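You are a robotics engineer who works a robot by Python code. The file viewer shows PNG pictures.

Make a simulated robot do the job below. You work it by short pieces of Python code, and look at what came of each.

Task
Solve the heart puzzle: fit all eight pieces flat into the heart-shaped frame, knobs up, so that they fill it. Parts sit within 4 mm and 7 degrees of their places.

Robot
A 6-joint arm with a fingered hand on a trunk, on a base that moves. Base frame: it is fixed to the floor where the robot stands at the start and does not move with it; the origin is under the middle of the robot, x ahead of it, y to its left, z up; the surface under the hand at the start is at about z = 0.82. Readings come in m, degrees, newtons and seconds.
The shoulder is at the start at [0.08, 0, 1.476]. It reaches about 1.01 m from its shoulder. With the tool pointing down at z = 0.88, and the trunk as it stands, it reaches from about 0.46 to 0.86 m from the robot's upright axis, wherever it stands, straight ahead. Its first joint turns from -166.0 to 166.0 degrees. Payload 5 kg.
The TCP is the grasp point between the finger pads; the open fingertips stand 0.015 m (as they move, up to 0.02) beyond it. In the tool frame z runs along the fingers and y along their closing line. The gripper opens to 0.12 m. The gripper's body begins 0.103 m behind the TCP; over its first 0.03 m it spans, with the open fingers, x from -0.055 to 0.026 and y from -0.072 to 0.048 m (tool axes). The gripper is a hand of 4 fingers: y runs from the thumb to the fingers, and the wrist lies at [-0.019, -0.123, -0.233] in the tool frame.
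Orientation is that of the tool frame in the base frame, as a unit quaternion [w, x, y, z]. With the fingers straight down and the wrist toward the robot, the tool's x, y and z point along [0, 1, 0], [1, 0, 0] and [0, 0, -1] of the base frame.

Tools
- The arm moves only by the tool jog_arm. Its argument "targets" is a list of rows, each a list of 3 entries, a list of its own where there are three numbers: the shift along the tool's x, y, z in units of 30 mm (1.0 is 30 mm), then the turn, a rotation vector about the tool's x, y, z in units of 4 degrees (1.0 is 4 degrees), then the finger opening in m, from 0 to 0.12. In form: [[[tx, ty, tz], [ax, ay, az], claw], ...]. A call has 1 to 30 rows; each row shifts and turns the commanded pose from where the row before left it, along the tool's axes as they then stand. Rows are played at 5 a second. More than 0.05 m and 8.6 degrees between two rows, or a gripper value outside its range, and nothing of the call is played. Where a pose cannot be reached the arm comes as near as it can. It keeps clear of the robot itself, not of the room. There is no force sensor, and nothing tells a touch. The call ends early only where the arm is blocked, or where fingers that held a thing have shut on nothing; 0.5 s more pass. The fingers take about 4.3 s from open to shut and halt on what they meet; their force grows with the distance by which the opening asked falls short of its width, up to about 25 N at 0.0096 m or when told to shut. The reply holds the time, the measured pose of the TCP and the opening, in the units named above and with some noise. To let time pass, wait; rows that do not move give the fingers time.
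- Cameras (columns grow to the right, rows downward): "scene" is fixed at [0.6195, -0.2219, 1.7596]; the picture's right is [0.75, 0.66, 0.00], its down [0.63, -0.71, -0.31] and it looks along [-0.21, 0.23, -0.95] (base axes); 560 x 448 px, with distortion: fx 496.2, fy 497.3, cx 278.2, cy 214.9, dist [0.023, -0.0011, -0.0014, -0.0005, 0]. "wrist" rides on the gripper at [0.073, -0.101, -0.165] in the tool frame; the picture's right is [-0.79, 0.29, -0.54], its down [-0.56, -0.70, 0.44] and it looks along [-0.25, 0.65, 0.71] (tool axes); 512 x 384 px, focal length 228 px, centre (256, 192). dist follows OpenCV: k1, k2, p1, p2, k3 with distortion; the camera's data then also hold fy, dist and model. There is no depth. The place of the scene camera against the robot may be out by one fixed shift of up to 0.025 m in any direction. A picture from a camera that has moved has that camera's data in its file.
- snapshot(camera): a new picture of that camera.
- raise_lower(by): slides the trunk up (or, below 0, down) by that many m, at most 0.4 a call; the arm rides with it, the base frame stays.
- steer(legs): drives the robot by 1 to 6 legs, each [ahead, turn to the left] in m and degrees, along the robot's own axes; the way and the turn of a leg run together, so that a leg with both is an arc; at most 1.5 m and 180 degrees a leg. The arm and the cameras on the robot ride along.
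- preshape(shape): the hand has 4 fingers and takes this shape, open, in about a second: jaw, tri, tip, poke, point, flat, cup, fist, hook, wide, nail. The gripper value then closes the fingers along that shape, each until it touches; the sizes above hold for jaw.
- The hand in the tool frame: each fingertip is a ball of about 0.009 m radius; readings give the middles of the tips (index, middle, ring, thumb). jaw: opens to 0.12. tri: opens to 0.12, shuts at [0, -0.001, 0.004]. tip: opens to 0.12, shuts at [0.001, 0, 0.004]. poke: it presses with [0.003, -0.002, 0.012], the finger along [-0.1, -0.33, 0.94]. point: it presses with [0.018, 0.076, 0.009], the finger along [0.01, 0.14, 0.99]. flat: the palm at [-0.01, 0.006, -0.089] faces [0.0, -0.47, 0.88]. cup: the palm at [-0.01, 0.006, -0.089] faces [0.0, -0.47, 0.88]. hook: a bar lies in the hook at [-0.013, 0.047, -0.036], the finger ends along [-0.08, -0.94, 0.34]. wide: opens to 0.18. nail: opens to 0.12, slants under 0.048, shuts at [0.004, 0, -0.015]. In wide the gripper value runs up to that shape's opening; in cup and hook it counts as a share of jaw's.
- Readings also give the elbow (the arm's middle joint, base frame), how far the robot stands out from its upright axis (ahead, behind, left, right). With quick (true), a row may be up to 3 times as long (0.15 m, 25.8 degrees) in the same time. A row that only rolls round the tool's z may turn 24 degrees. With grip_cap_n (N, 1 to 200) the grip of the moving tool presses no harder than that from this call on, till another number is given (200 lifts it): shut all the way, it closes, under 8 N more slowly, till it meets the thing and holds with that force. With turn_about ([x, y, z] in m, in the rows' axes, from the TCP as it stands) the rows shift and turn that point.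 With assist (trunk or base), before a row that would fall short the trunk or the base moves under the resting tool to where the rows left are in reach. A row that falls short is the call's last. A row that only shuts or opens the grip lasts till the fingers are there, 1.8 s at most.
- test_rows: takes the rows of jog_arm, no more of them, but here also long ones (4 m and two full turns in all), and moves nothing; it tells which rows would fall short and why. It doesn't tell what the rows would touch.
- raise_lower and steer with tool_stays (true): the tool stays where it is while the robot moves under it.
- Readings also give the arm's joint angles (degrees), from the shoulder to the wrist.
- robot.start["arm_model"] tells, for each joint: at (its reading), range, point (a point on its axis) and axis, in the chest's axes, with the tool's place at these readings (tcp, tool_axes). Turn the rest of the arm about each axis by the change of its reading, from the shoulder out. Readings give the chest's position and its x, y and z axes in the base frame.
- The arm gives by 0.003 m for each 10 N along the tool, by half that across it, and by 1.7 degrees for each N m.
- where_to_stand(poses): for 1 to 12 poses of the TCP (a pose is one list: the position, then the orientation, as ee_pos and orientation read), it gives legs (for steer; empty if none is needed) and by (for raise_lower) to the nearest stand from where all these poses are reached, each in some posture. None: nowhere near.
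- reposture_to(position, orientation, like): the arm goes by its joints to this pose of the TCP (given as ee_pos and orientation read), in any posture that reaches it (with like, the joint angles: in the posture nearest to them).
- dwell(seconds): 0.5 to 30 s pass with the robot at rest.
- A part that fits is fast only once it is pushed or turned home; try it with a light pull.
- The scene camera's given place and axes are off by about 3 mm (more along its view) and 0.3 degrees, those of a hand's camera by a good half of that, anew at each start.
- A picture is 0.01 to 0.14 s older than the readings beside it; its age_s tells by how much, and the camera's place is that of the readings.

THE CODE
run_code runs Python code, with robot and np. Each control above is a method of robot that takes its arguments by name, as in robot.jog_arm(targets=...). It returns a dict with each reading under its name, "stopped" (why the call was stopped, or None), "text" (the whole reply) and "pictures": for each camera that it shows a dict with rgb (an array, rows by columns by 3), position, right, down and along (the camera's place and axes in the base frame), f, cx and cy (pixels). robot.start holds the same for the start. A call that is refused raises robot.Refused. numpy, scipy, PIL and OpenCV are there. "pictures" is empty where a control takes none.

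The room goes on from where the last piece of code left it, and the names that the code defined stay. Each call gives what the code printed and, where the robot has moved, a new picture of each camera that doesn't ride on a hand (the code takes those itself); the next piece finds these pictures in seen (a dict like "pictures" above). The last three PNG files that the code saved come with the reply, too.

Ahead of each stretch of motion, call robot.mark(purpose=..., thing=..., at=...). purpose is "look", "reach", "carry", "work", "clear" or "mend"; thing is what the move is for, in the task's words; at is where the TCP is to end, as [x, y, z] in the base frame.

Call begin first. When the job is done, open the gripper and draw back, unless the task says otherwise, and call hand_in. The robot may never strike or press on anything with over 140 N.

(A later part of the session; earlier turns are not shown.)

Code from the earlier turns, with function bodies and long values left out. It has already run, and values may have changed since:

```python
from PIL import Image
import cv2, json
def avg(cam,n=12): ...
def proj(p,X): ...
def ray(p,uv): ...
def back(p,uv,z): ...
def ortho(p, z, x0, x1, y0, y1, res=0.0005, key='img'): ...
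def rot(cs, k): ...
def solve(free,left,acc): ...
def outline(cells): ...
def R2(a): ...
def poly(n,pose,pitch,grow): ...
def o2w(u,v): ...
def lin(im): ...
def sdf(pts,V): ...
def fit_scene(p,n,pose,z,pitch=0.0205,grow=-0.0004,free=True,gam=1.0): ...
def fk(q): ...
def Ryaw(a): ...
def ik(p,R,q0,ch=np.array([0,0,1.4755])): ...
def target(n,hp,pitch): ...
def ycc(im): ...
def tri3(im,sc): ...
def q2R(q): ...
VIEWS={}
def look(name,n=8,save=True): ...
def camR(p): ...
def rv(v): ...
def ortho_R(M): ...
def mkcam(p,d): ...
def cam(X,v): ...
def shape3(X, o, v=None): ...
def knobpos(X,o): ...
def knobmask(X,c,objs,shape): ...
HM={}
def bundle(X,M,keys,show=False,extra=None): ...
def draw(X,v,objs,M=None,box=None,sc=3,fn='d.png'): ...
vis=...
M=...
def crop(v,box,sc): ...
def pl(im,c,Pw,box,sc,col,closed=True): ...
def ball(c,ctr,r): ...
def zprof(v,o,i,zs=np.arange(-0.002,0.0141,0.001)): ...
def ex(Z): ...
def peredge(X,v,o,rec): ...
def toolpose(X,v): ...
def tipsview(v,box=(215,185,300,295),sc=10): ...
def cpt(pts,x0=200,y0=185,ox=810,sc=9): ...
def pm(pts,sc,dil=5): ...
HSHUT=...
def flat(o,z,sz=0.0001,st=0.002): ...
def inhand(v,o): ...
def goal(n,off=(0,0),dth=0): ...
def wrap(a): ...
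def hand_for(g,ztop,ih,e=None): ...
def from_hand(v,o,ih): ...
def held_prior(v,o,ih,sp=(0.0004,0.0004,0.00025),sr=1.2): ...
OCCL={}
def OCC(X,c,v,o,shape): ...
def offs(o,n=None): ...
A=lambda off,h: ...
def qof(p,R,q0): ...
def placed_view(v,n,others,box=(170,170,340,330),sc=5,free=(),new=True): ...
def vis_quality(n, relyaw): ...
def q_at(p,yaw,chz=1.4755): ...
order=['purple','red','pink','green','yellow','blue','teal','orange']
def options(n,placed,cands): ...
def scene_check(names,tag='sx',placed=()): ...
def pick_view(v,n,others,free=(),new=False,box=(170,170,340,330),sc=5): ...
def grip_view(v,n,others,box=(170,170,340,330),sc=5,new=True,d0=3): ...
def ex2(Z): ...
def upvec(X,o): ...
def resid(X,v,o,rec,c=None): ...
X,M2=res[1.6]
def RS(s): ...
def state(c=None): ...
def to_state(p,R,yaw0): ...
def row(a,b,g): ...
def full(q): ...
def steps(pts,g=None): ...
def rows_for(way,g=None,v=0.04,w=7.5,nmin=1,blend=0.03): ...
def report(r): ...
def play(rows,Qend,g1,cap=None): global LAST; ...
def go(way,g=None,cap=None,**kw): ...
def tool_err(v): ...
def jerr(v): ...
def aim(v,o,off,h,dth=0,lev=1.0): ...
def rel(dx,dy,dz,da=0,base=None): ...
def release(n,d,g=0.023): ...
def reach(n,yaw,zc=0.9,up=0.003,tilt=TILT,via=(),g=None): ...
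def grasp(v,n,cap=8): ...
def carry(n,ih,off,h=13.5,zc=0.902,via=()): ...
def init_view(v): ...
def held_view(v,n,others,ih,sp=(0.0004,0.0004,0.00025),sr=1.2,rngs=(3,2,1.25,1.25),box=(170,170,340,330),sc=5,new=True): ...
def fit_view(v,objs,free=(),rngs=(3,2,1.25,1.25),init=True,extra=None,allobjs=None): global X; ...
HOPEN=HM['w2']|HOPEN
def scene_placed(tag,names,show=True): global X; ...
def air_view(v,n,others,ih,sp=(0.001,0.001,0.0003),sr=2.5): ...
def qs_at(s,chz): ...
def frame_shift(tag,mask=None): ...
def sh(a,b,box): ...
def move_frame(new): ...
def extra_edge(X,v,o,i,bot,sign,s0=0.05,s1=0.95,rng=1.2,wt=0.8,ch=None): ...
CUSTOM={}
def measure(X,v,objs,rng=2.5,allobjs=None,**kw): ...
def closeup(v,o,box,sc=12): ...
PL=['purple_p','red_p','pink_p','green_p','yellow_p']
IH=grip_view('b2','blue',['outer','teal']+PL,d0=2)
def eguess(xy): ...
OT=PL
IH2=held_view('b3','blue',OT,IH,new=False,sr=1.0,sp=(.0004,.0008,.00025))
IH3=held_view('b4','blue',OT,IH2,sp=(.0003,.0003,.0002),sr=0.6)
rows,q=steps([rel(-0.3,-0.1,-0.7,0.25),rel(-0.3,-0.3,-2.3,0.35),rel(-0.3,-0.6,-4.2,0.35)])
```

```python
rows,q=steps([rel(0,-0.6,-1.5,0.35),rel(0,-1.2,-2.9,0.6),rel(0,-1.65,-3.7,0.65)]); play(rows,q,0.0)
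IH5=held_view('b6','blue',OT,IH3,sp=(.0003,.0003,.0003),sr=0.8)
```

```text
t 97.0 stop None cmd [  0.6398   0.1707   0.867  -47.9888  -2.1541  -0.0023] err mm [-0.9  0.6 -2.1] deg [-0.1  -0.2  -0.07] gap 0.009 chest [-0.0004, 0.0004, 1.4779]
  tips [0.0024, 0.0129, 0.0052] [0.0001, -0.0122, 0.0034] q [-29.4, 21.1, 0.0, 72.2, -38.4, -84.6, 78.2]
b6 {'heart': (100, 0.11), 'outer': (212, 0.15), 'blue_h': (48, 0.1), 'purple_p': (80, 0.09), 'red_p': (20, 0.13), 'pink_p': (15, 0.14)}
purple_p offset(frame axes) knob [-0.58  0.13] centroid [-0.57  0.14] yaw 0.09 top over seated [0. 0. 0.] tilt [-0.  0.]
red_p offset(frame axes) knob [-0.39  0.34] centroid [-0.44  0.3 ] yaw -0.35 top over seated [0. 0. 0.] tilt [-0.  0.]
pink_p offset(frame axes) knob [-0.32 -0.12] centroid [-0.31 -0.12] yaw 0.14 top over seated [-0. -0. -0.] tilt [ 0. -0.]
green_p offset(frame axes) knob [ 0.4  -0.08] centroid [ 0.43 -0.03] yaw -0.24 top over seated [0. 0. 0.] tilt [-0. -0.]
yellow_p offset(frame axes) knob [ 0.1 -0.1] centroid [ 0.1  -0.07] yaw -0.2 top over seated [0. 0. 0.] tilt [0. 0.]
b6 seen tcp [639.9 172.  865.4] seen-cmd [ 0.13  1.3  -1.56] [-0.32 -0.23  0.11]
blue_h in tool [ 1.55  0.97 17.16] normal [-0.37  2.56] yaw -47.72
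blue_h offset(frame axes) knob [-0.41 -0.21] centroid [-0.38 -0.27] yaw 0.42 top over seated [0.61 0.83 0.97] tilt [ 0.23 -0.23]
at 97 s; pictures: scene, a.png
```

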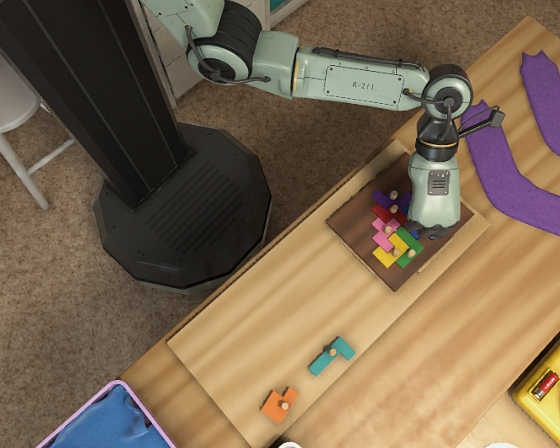

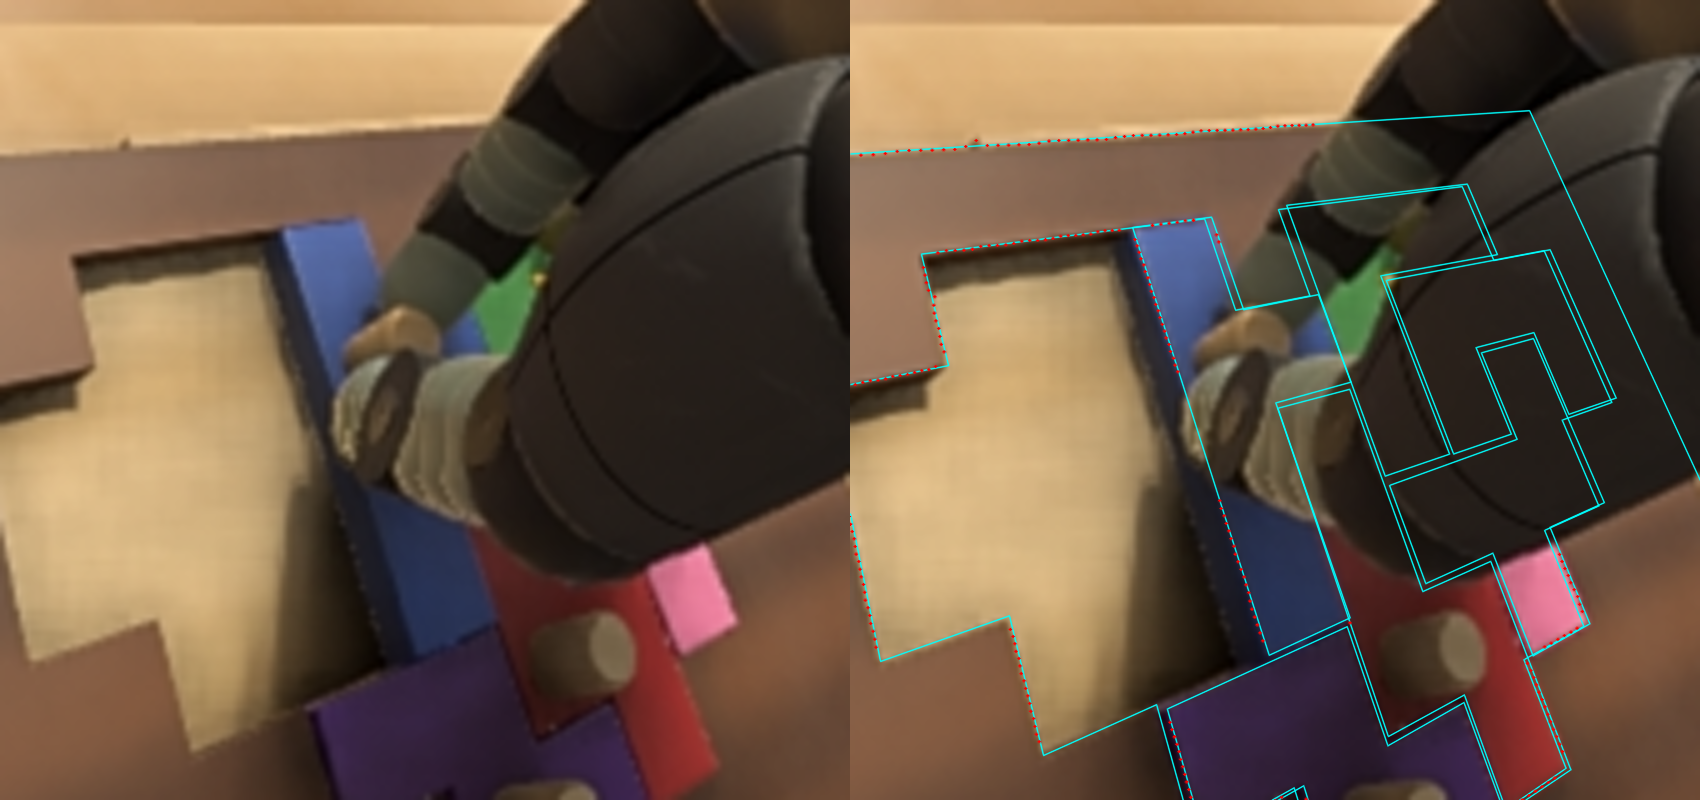

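```python
release('blue',(0.1,-0.25,-0.8,-0.15),g=0.026)
placed_view('b7','blue',OT)
scene_check(order[6:])
```

```text
t 99.1 stop None cmd [  0.6398   0.1705   0.8662 -48.1388  -2.1541  -0.0023] err mm [-0.2  1.2 -2.2] deg [-0.1  -0.2   0.08] gap 0.0265 chest [-0.0004, 0.0004, 1.4779]
  tips [0.0008, 0.0219, 0.0051] [0.0004, -0.0238, 0.0033] q [-29.3, 21.1, 0.0, 72.0, -38.4, -84.5, 78.3]
b7 {'heart': (99, 0.09), 'outer': (207, 0.15), 'blue_p': (39, 0.1), 'purple_p': (82, 0.2), 'red_p': (19, 0.18), 'pink_p': (8, 0.17)}
b7 seen tcp [639.9 172.1 864.5] seen-cmd [ 0.07  1.57 -1.67] [-0.27 -0.26  0.26]
blue_p offset(frame axes) knob [-1.03  0.1 ] centroid [-1.07  0.19] yaw -0.63 top over seated [0. 0. 0.] tilt [-0.  0.]
cells still in place (of 4): {'teal': 4, 'orange': 4}
at 99 s; pictures: scene, a.png
```

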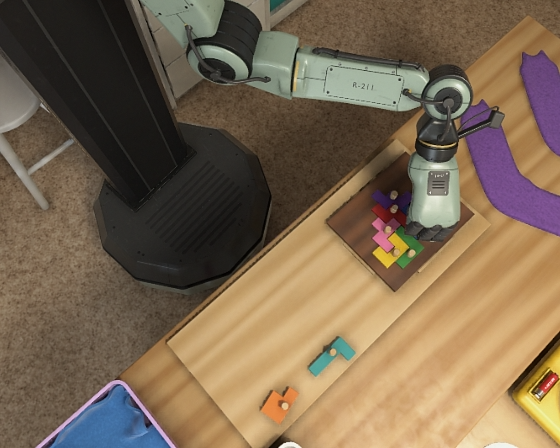

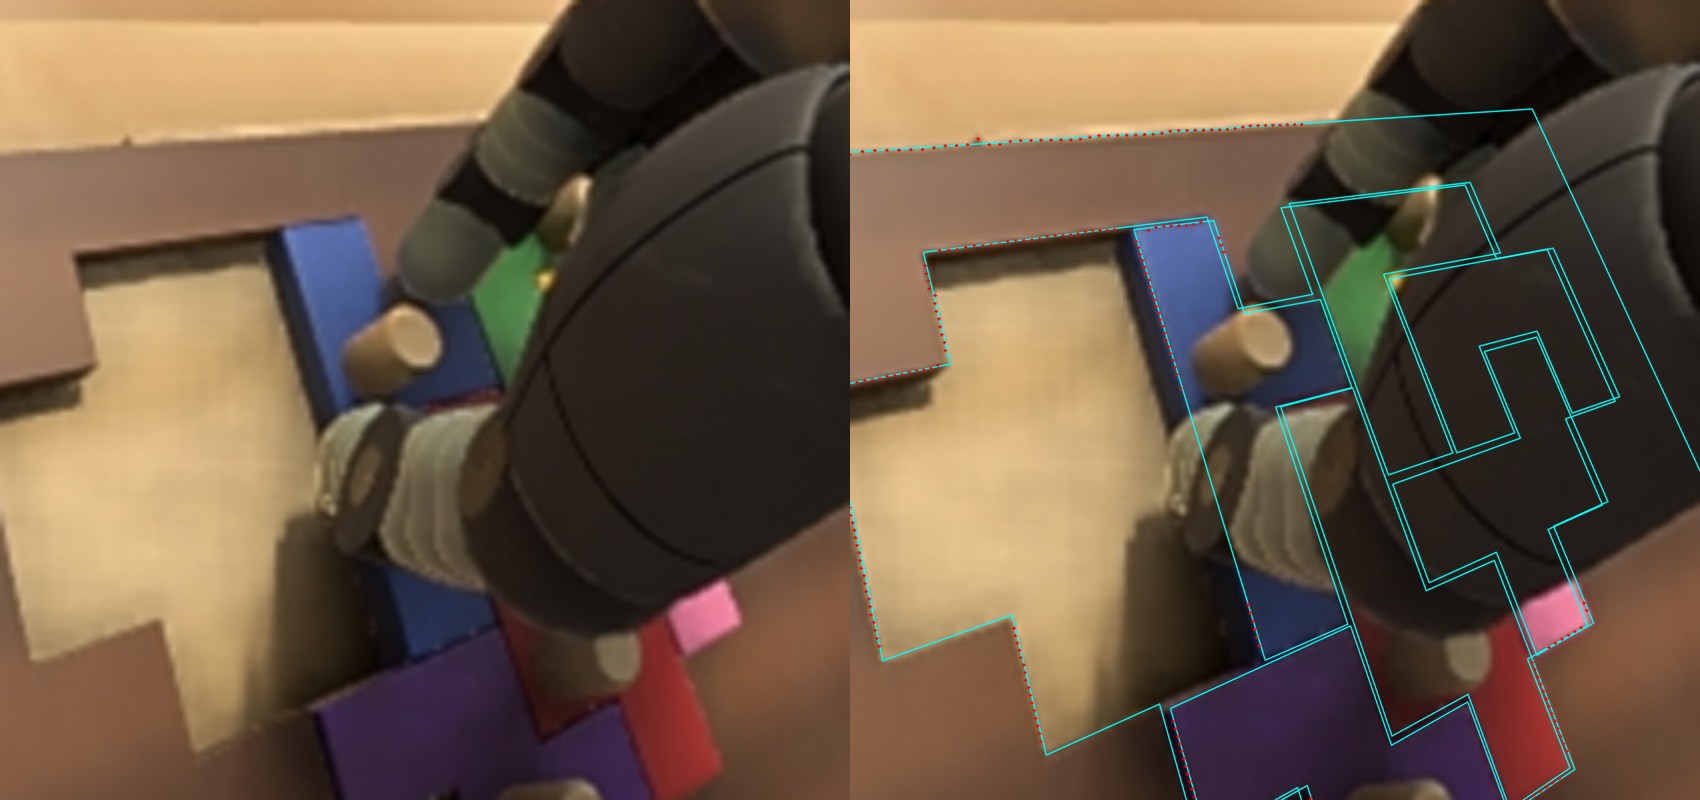

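```python
X['blue_p'][:3]=goal('blue',(-0.6,0.0),-0.3); PL=PL+['blue_p']
reach('teal',-80,g=0.026)
look('t1')
HM['t1']=HOPEN; OCCL['t1']=[]; init_view('t1'); n0=X['n_t1'].copy()
def pose_prior(v):
    init_view(v); p0,R0=toolpose(X,v)
    def f(Z):
        p,R=toolpose(Z,v); return np.r_[(p-p0)/0.001,cv2.Rodrigues(R@R0.T)[0].ravel()/np.radians(0.15)]
    return f
fit_view('t1',['teal','orange'],extra=pose_prior('t1')); tool_err('t1')
p,R=toolpose(X,'t1'); print('knob base in tool',np.round(R.T@(knobpos(X,'teal')-p)*1000,2))
box=(170,120,340,330); Image.fromarray(np.hstack([crop('t1',box,5),draw(X,'t1',vis['t1'],M['t1'],box,5,None)])).save('a.png')
```

```text
t 102.7 stop None cmd [  0.6603  -0.1209   0.863  -80.      -2.3      0.    ] err mm [-1.8 -0.1 -3.1] deg [ 0.33  0.12 -0.02] gap 0.0265 chest [-0.0003, 0.0002, 1.4779]
  tips [0.0008, 0.0219, 0.0051] [0.0004, -0.0238, 0.0033] q [-0.5, 23.3, 0.0, 68.1, -38.5, -85.3, 81.8]
t1 {'teal': (66, 0.05)}
t1 seen tcp [ 659.5 -120.3  861.5] seen-cmd [-0.79  0.61 -1.59] [ 0.34  0.1  -0.03]
knob base in tool [ 1.05 -0.59 19.01]
at 103 s; pictures: scene, w.png, a.png
```

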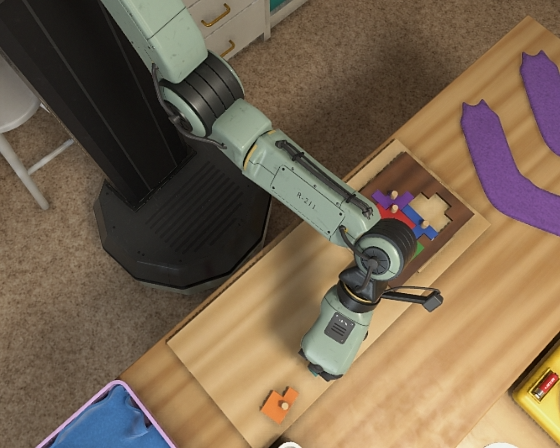

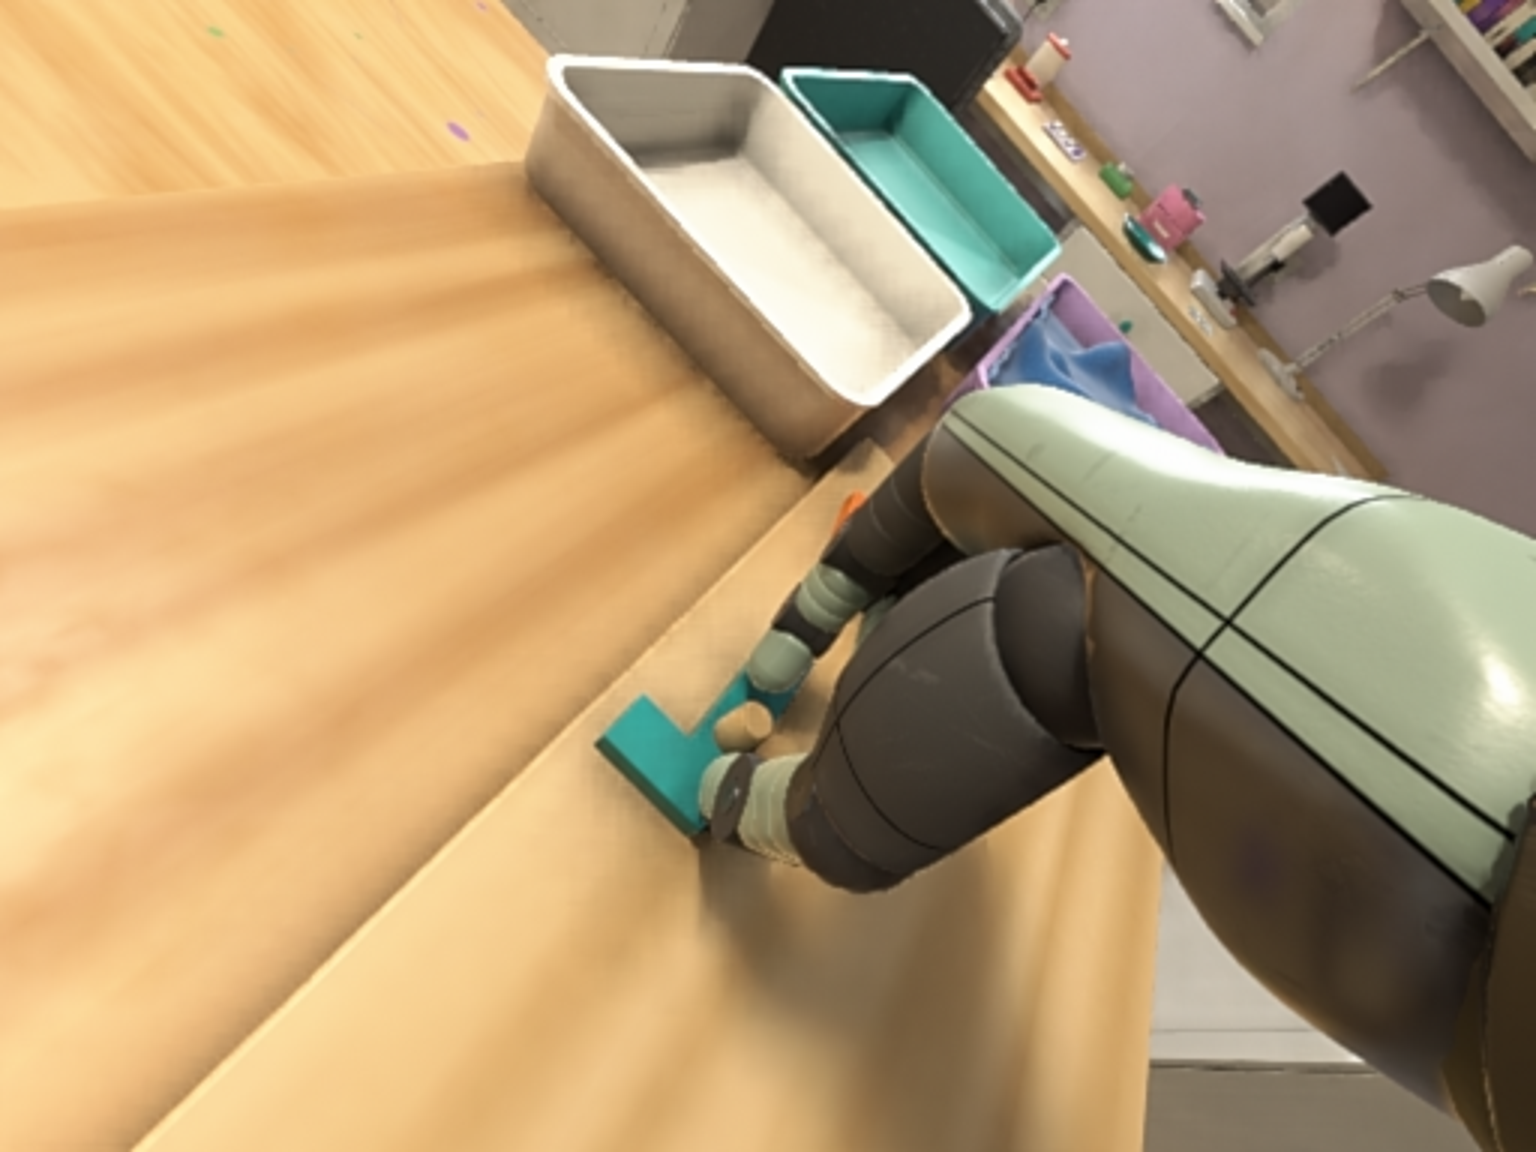

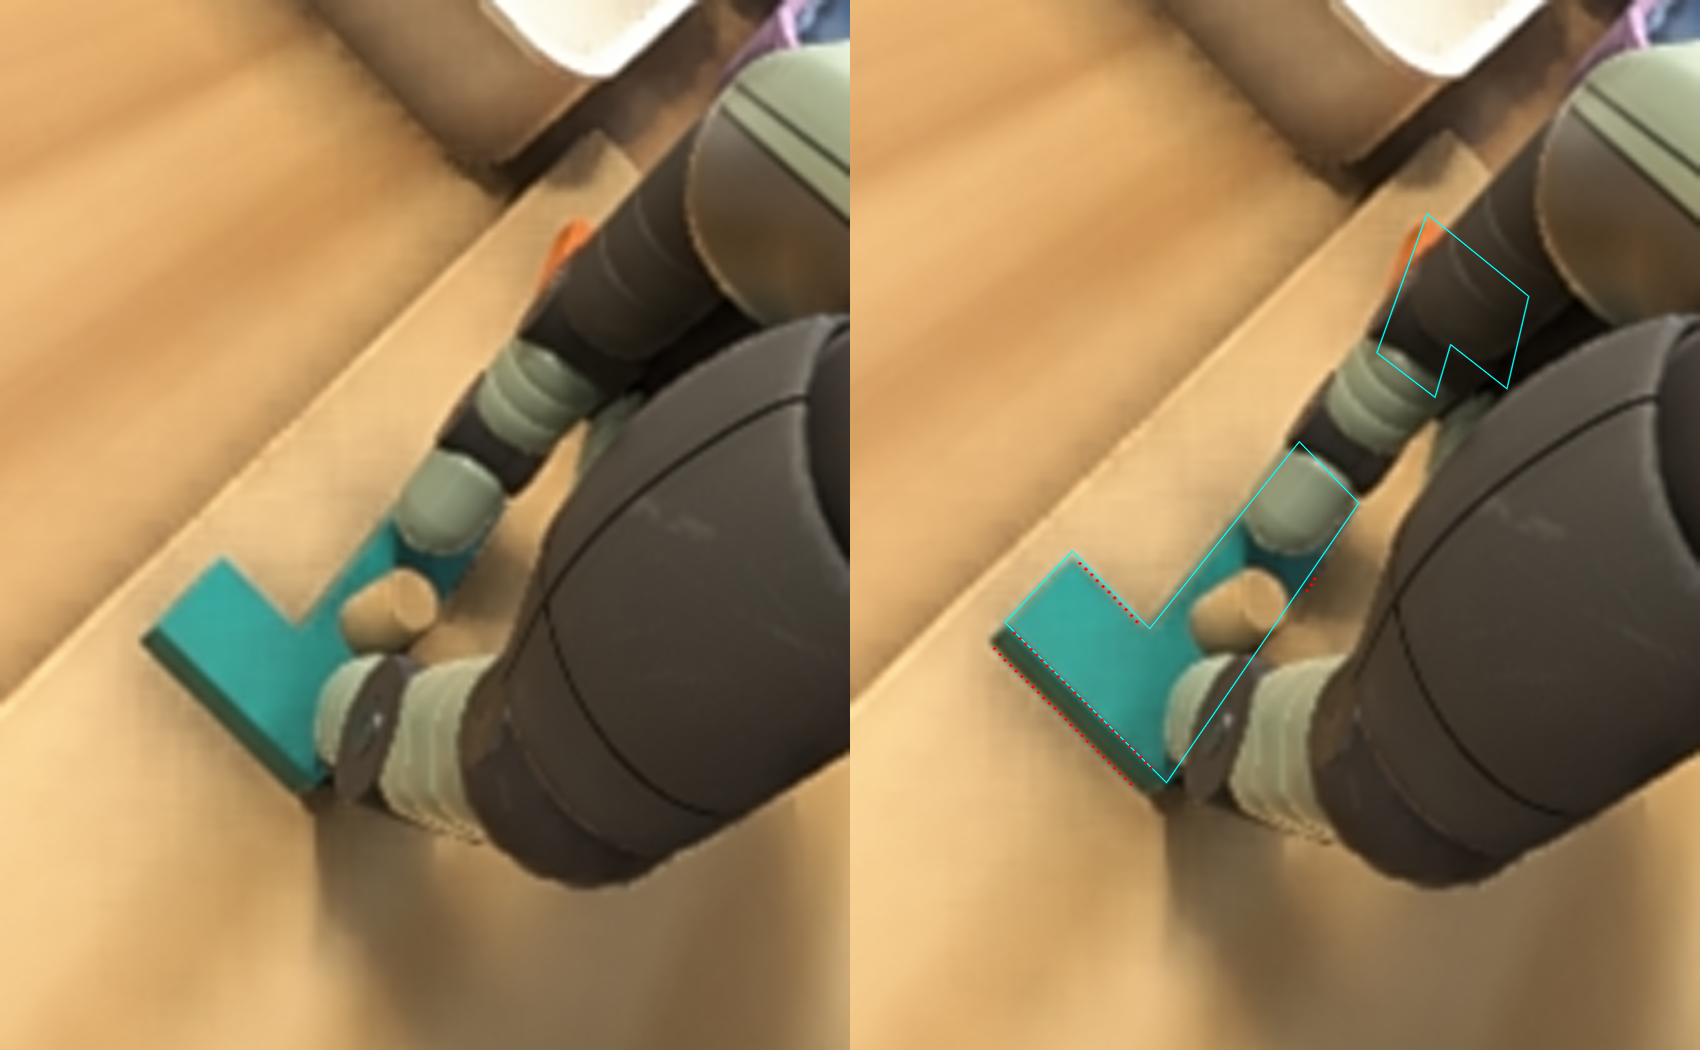

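```python
for i in range(6):
    V=shape3(X,'teal'); print(i,np.round(proj(cam(X,'t1'),V[i])))
grasp('t1','teal')
look('t2',save=False); HM['t2']=HSHUT; OCCL['t2']=[]
X['teal_g']=np.r_[X['teal'],X['zp'],0,0]; X['teal_g'][2]+=np.radians(2)
CUSTOM['teal_g']=[dict(i=1,bot=1,sign=1,wt=0.6),dict(i=3,bot=1,sign=1,wt=0.6),dict(i=1,bot=0),dict(i=3,bot=0)]
pp=pose_prior('t2'); fl=flat('teal_g',X['zp'][0])
fit_view('t2',['teal_g'],['teal_g'],extra=lambda Z:np.r_[pp(Z)*[2,2,3,1,1,1],fl(Z)],rngs=(4,3,2,1.25,1.25)); tool_err('t2')
IH=inhand('t2','teal_g'); peredge(X,'t2','teal_g',M['t2']['teal_g']); print('moved on closing',np.round((X['teal_g'][:3]-X['teal'])*[1000,1000,57.3],2))
closeup('t2','teal_g',(192,205,275,290),10)
```

```text
0 [271. 220.]
1 [259. 208.]
2 [229. 245.]
3 [214. 230.]
4 [201. 244.]
5 [233. 276.]
corr [-0.1  -0.34 -2.81]
t 104.6 stop None cmd [  0.6602  -0.1213   0.8602 -80.      -2.3      0.    ] err mm [-2.6 -0.7 -1.9] deg [ 0.34  0.   -0.01] gap 0.0083 chest [-0.0006, 0.0004, 1.4779]
  tips [0.0019, 0.0112, 0.0052] [-0.0001, -0.0148, 0.0031] q [-0.5, 23.3, 0.0, 67.8, -38.5, -84.9, 82.0]
t2 {'teal_g': (95, 0.05)}
t2 seen tcp [ 658.9 -121.4  859.1] seen-cmd [-1.29 -0.12 -1.15] [ 0.35  0.   -0.01]
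teal_g in tool [ 0.92 -1.46 16.61] normal [0.06 1.94] yaw 75.93
   teal_g 2 12 side -5.8 grad 29 res -0.02 sd 0.07
   teal_g 4 27 side 5.5 grad -32 res -0.03 sd 0.05
   teal_g 5 3 side -3.2 grad 0 res 0.19 sd 0.13
   teal_g 101 15 side 3.0 grad 30 res -0.06 sd 0.13
   teal_g 103 12 side 3.0 grad 30 res 0.09 sd 0.14
   teal_g 104 26 side 5.1 grad 54 res 0.03 sd 0.05
moved on closing [-0.87 -0.15  1.08]
at 105 s; pictures: scene, b.png
```

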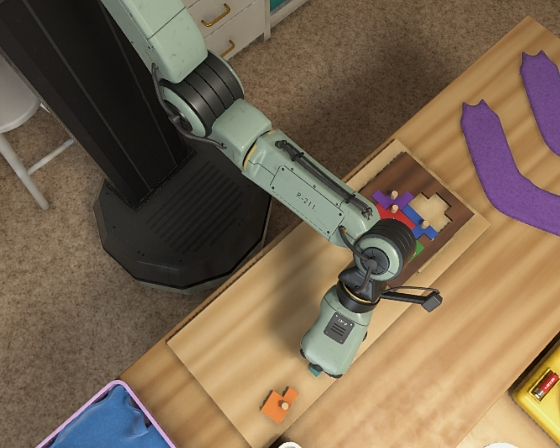

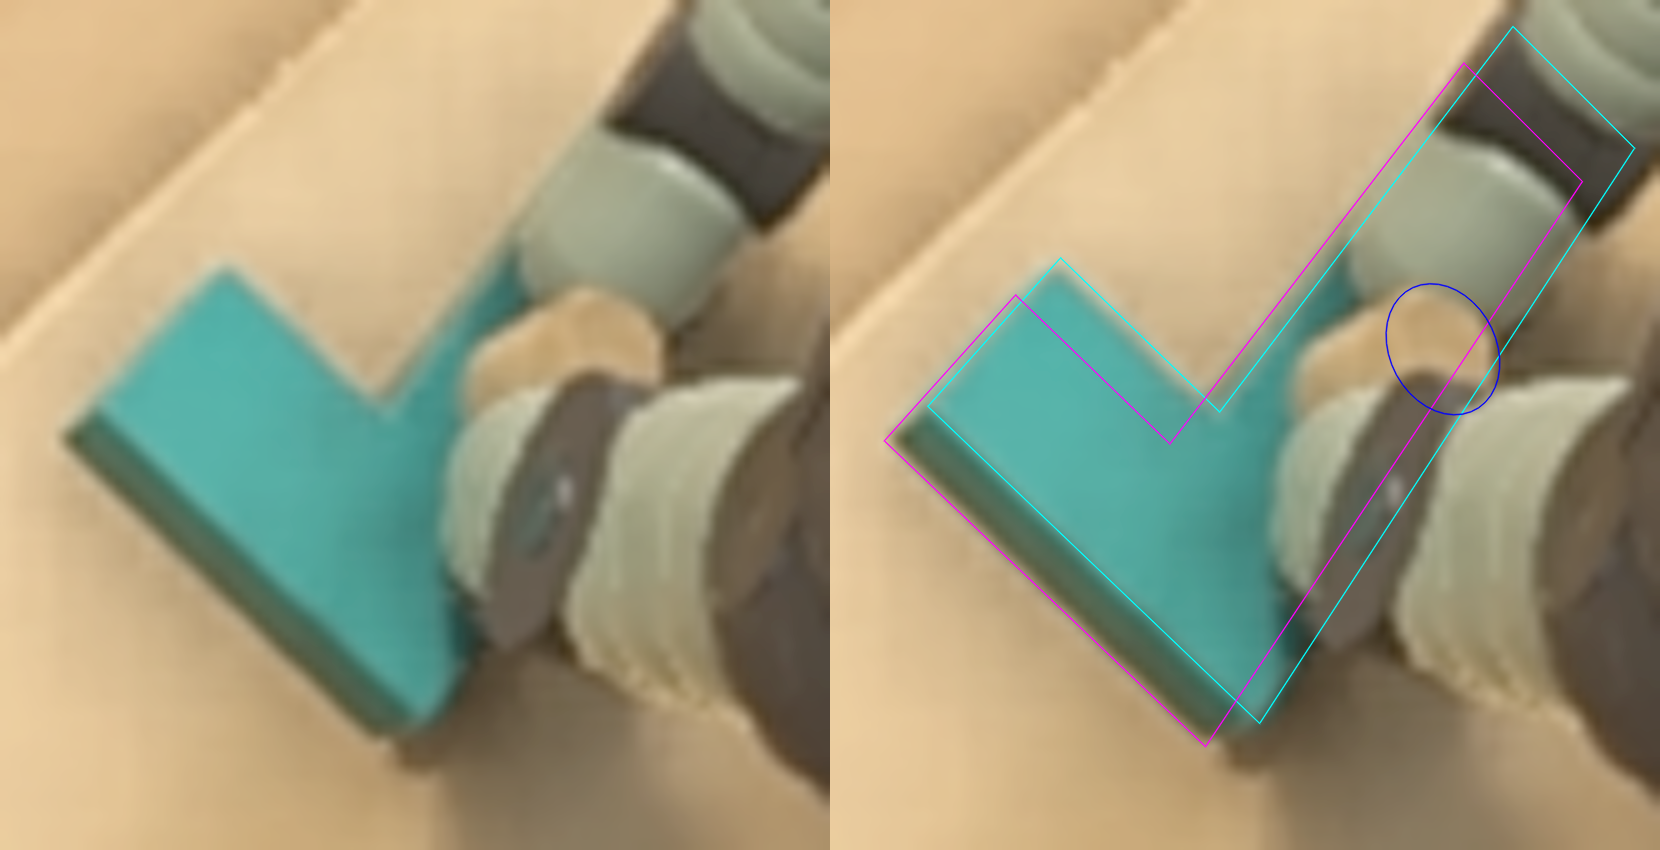

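```python
mk2=np.zeros((448,560),np.uint8); cv2.fillPoly(mk2,[np.array([(250,100),(382,208),(384,216),(412,218),(421,240),(418,270),(450,290),(440,320),(330,390),(250,300)])],1); HM['s6']=mk2
scene_placed('s6',PL); frame_shift('s6',mk2)
CUSTOM.clear(); CUSTOM['teal_h']=[dict(i=1,bot=1,sign=1,wt=0.6),dict(i=1,bot=0),dict(i=3,bot=0)]
def eguess(xy): return np.array([-0.0006,0.0005,-0.0012]) if xy[1]>0.05 else np.array([-0.0012,0.0,-0.0015])
carry('teal',IH,(0,0.3),h=12.5)
look('t3')
OT=PL
IH2=held_view('t3','teal',OT,IH,new=False,sr=1.0,sp=(.0004,.0008,.00025)); peredge(X,'t3','teal_h',M['t3']['teal_h'])
closeup('t3','teal_h',(185,200,275,290),9)
```

```text
purple_p offset(frame axes) knob [0.06 0.13] centroid [0.06 0.13] yaw -0.02 top over seated [0. 0. 0.] tilt [ 0. -0.]
red_p offset(frame axes) knob [0. 0.] centroid [-0. -0.] yaw 0.0 top over seated [0. 0. 0.] tilt [0. 0.]
pink_p offset(frame axes) knob [0. 0.] centroid [-0. -0.] yaw 0.0 top over seated [0. 0. 0.] tilt [0. 0.]
green_p offset(frame axes) knob [0.18 0.02] centroid [0.2  0.06] yaw -0.2 top over seated [0. 0. 0.] tilt [ 0. -0.]
yellow_p offset(frame axes) knob [0. 0.] centroid [0. 0.] yaw 0.0 top over seated [0. 0. 0.] tilt [0. 0.]
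blue_p offset(frame axes) knob [-0.08  0.23] centroid [-0.13  0.33] yaw -0.75 top over seated [0. 0. 0.] tilt [0. 0.]
s6 frame moved [-0.28 -0.4  -0.03]
[ 0.6265  0.193   0.8778  8.0954 -1.9448  0.0583]
t 108.5 stop None cmd [ 0.6265  0.193   0.8778  8.0954 -1.9448  0.0583] err mm [ 0.9  0.9 -3.7] deg [-0.03 -0.01 -0.23] gap 0.0076 chest [-0.0004, 0.0003, 1.4779]
  tips [0.0031, 0.0107, 0.0048] [0.001, -0.014, 0.0033] q [-20.4, 9.6, 0.0, 90.4, -8.9, -61.9, 14.0]
t3 {'heart': (32, 0.02), 'outer': (196, 0.09), 'teal_h': (59, 0.23), 'purple_p': (83, 0.11), 'red_p': (31, 0.09), 'pink_p': (47, 0.05), 'green_p': (7, 0.21), 'yellow_p': (32, 0.14), 'blue_p': (1, 0.25)}
purple_p offset(frame axes) knob [-0.45  0.08] centroid [-0.44  0.09] yaw 0.14 top over seated [0. 0. 0.] tilt [-0.  0.]
red_p offset(frame axes) knob [-0.31  0.37] centroid [-0.34  0.34] yaw -0.18 top over seated [-0.  0.  0.] tilt [-0.  0.]
pink_p offset(frame axes) knob [-0.33 -0.13] centroid [-0.32 -0.13] yaw 0.15 top over seated [0. 0. 0.] tilt [-0.  0.]
green_p offset(frame axes) knob [ 0.42 -0.1 ] centroid [ 0.45 -0.05] yaw -0.21 top over seated [0. 0. 0.] tilt [-0. -0.]
yellow_p offset(frame axes) knob [ 0.06 -0.15] centroid [ 0.06 -0.11] yaw -0.24 top over seated [0. 0. 0.] tilt [-0. -0.]
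blue_p offset(frame axes) knob [-0.6  0. ] centroid [-0.62  0.04] yaw -0.3 top over seated [-0. -0. -0.] tilt [0. 0.]
t3 seen tcp [626.1 193.6 875.5] seen-cmd [-0.44  0.64 -2.33] [-0.14 -0.22 -0.1 ]
teal_h in tool [ 0.26 -2.12 16.58] normal [1.39 2.01] yaw 76.79
teal_h offset(frame axes) knob [-0.19 -0.61] centroid [-0.24 -0.56] yaw 0.72 top over seated [10.4  11.37 12.01] tilt [-1.46 -0.33]
   teal_h 2 12 side -5.7 grad 48 res -0.14 sd 0.33
   teal_h 4 27 side 5.4 grad -14 res 0.00 sd 0.26
   teal_h 5 6 side -3.0 grad 17 res 0.81 sd 0.77
   teal_h 101 13 side 3.0 grad 30 res 0.29 sd 0.17
   teal_h 104 1 side 5.1 grad 4 res 0.23 sd 0.00
at 109 s; pictures: scene, w.png, a.png, b.png
```

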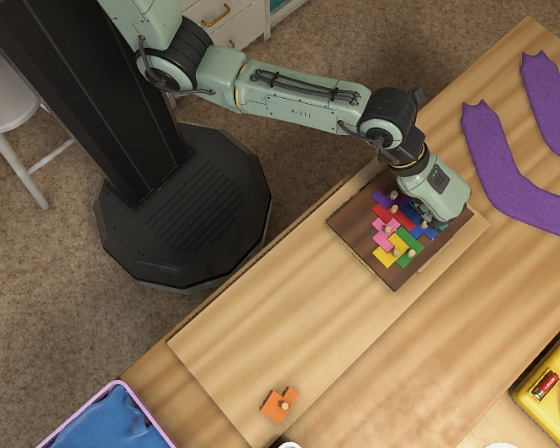

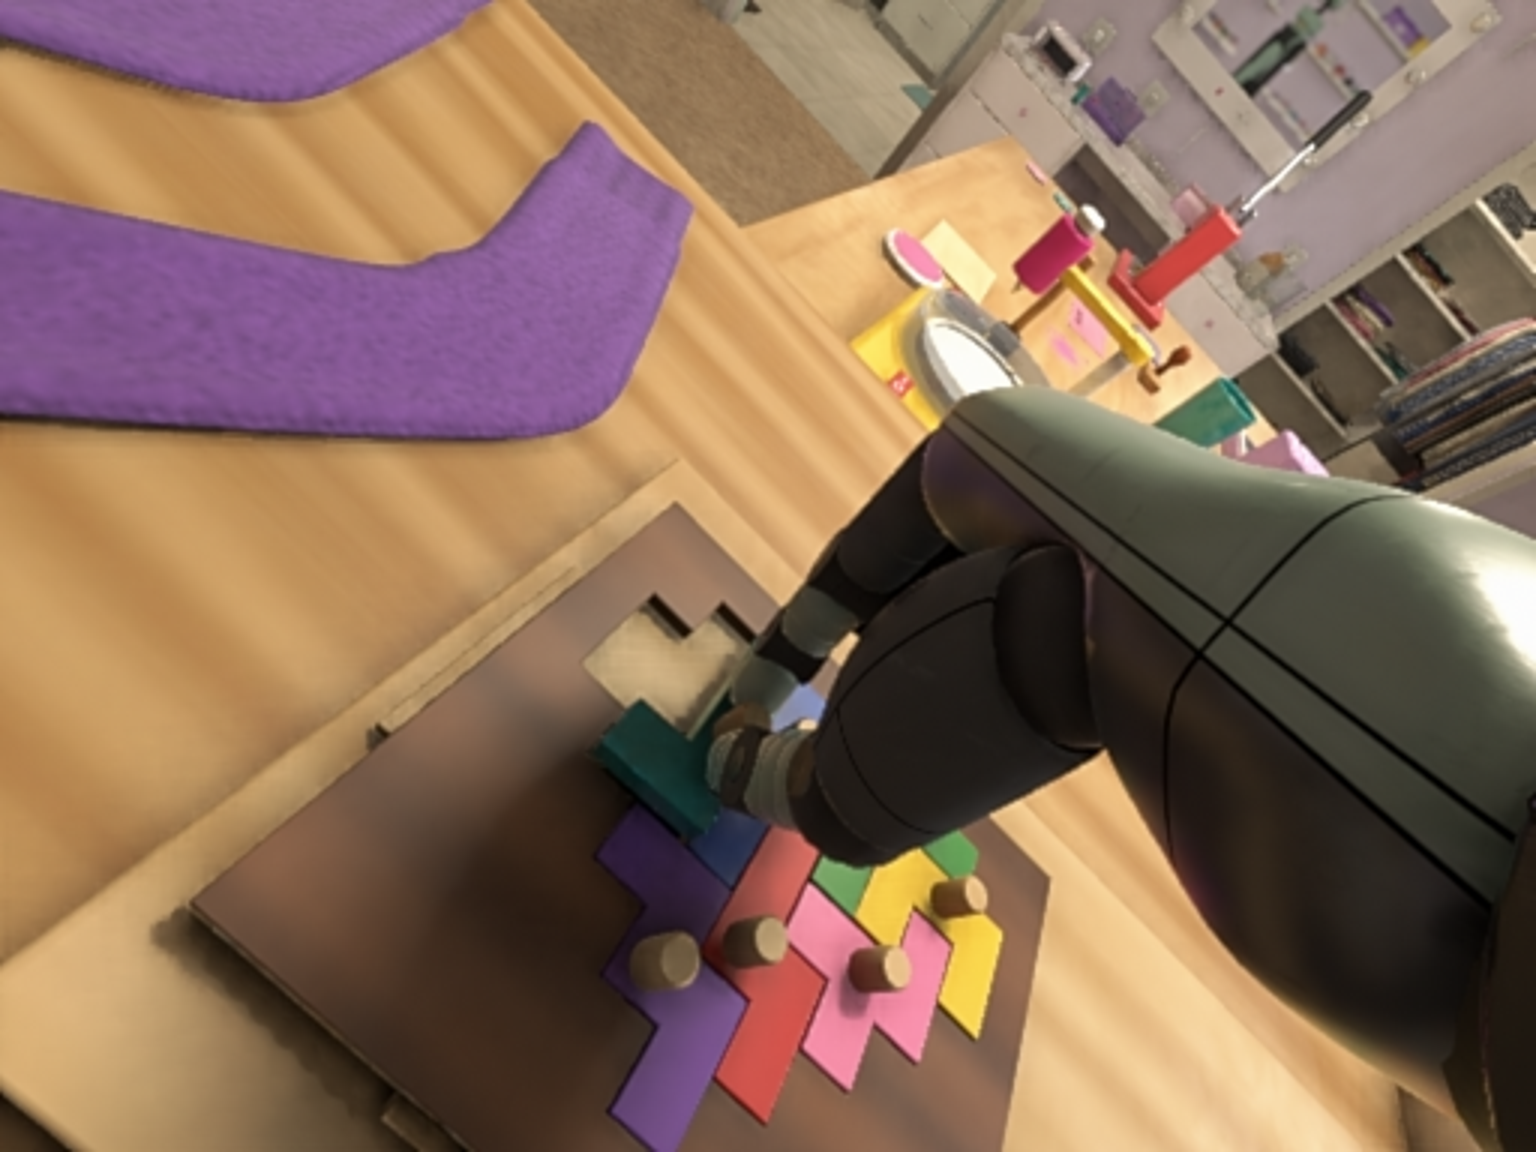

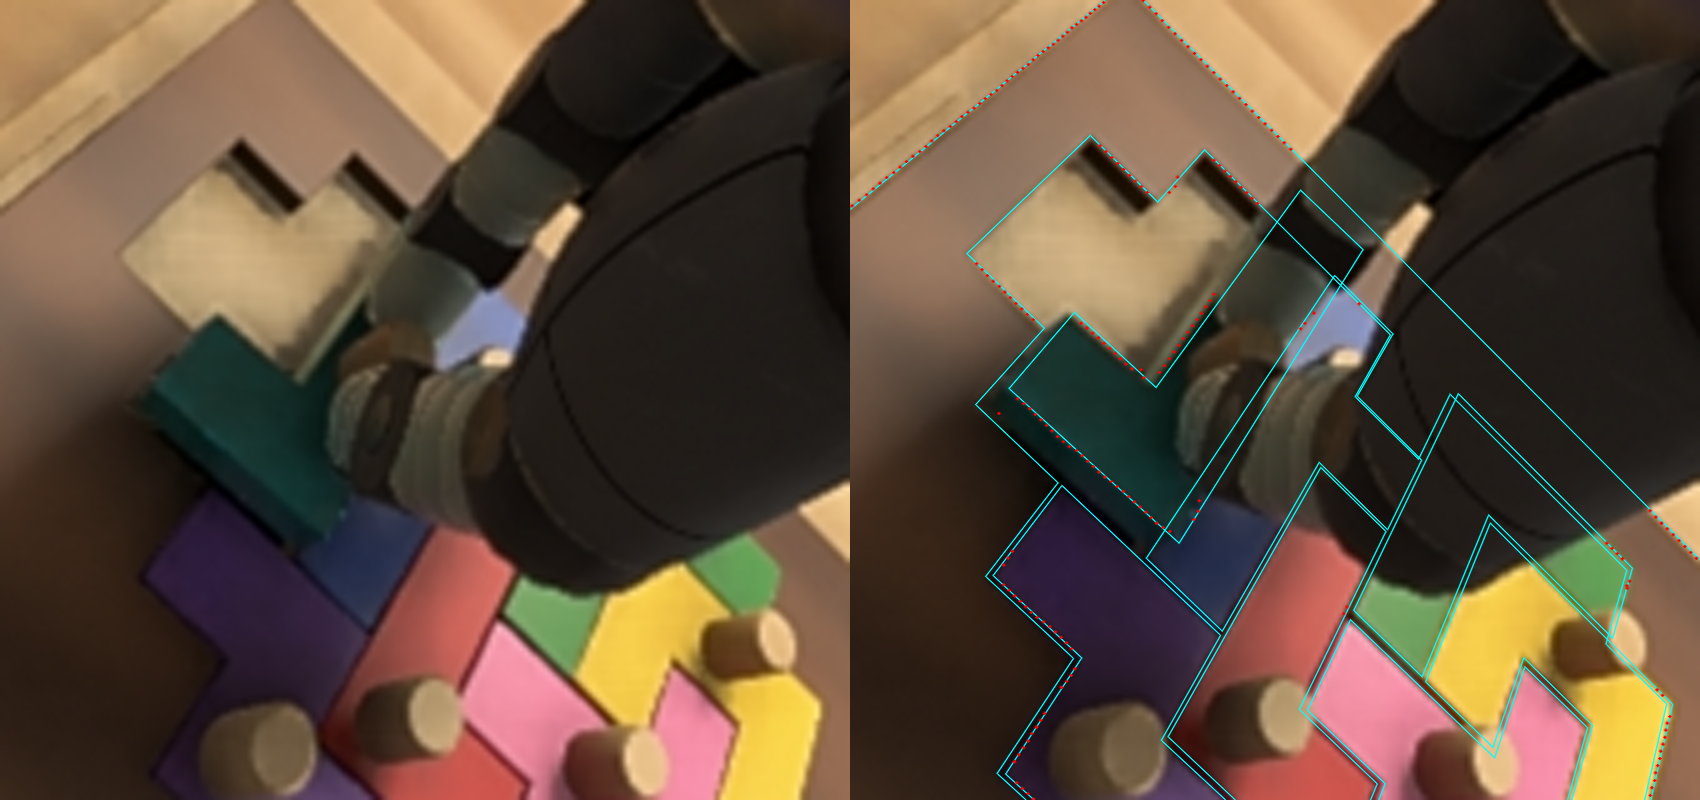

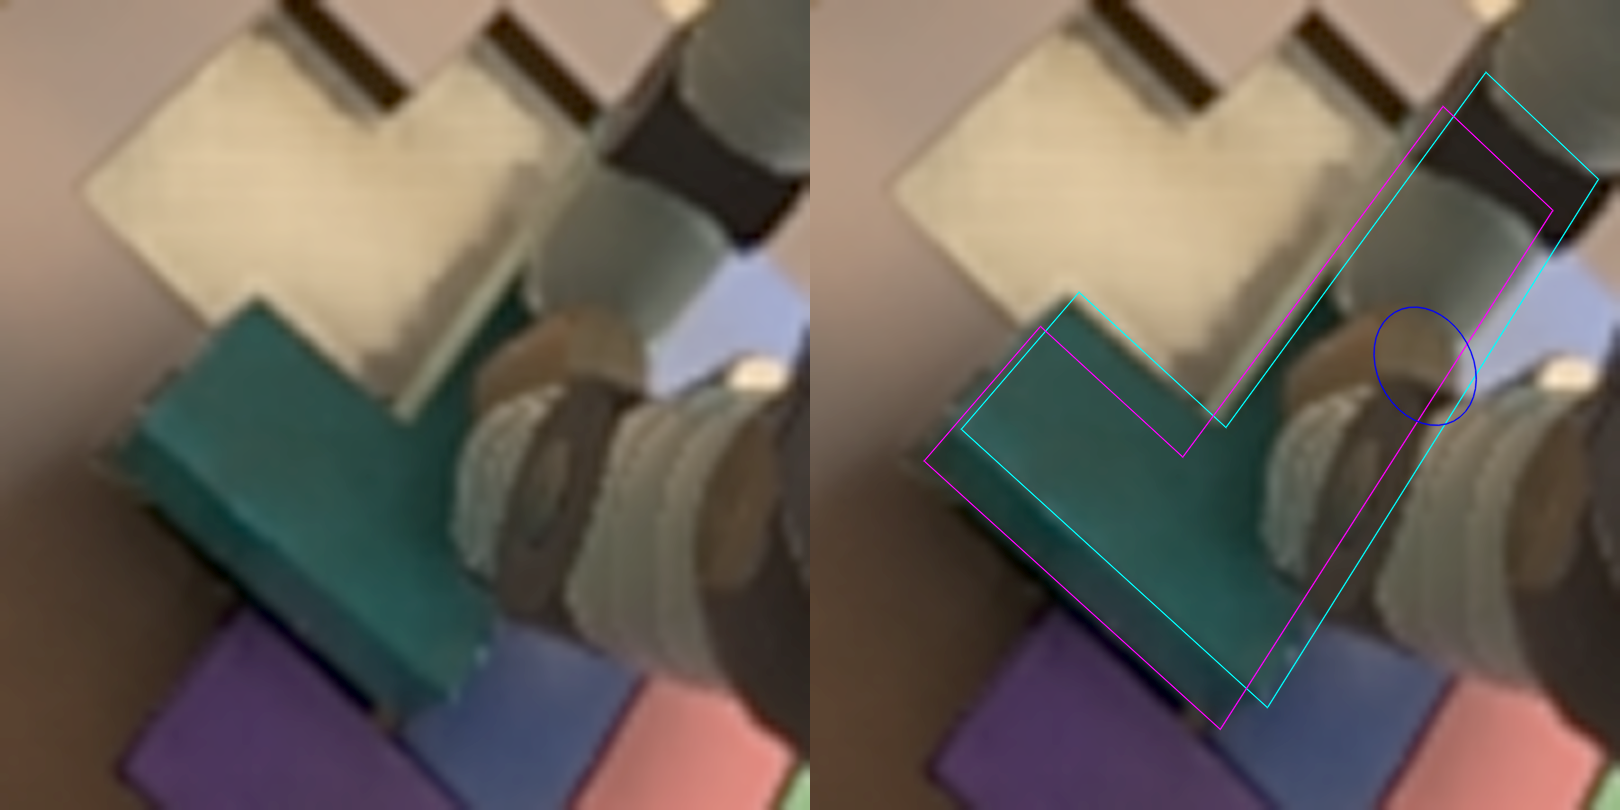

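```python
X['blue_p'][:3]=goal('blue',(-0.6,0.15),-0.7)
CUSTOM['teal_h']=[dict(i=1,bot=0,sign=1,wt=0.6),dict(i=1,bot=1),dict(i=3,bot=0,sign=1,wt=0.4,s0=0.1,s1=0.6),dict(i=5,bot=0,sign=1,ch=2,s0=0.02,s1=0.16,wt=0.3)]
IH2=held_view('t3','teal',OT,IH,new=False,sr=1.0,sp=(.0004,.0008,.00025)); peredge(X,'t3','teal_h',M['t3']['teal_h'])
closeup('t3','teal_h',(185,200,275,290),9)
VIEWS['s7']=avg('scene',4); box=(400,195,460,250)
Image.fromarray(np.hstack([crop('s7',box,14),draw(X,'s7',['teal_h','heart'],None,box,14,None)])).save('s.png')
```

```text
t3 {'heart': (31, 0.02), 'outer': (196, 0.09), 'teal_h': (63, 0.2), 'purple_p': (85, 0.08), 'red_p': (31, 0.05), 'pink_p': (47, 0.05), 'green_p': (7, 0.19), 'yellow_p': (32, 0.1), 'blue_p': (1, 0.25)}
purple_p offset(frame axes) knob [-0.36  0.06] centroid [-0.35  0.07] yaw 0.16 top over seated [0. 0. 0.] tilt [-0.  0.]
red_p offset(frame axes) knob [-0.27  0.37] centroid [-0.29  0.36] yaw -0.09 top over seated [-0.  0.  0.] tilt [-0.  0.]
pink_p offset(frame axes) knob [-0.31 -0.15] centroid [-0.29 -0.15] yaw 0.17 top over seated [0. 0. 0.] tilt [-0.  0.]
green_p offset(frame axes) knob [ 0.44 -0.11] centroid [ 0.47 -0.07] yaw -0.19 top over seated [0. 0. 0.] tilt [-0. -0.]
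yellow_p offset(frame axes) knob [ 0.04 -0.18] centroid [ 0.04 -0.15] yaw -0.26 top over seated [0. 0. 0.] tilt [-0. -0.]
blue_p offset(frame axes) knob [-0.6   0.15] centroid [-0.65  0.25] yaw -0.7 top over seated [-0. -0. -0.] tilt [0. 0.]
t3 seen tcp [626.1 193.6 875.5] seen-cmd [-0.4   0.62 -2.36] [-0.14 -0.2  -0.1 ]
teal_h in tool [ 1.62 -1.88 16.7 ] normal [0.04 1.83] yaw 77.27
teal_h offset(frame axes) knob [-0.27  0.97] centroid [-0.35  1.06] yaw 1.24 top over seated [11.02 11.23 11.52] tilt [-0.11 -0.31]
   teal_h 1 12 side 3.0 grad 30 res -0.19 sd 0.10
   teal_h 2 12 side -5.7 grad 51 res -0.12 sd 0.35
   teal_h 3 7 side 3.0 grad 30 res -0.55 sd 0.27
   teal_h 4 27 side 5.4 grad -14 res 0.04 sd 0.27
   teal_h 5 4 side 3.0 grad 30 res -0.44 sd 0.28
   teal_h 104 1 side 5.1 grad 5 res -0.17 sd 0.00
at 109 s; pictures: a.png, b.png, s.png
```

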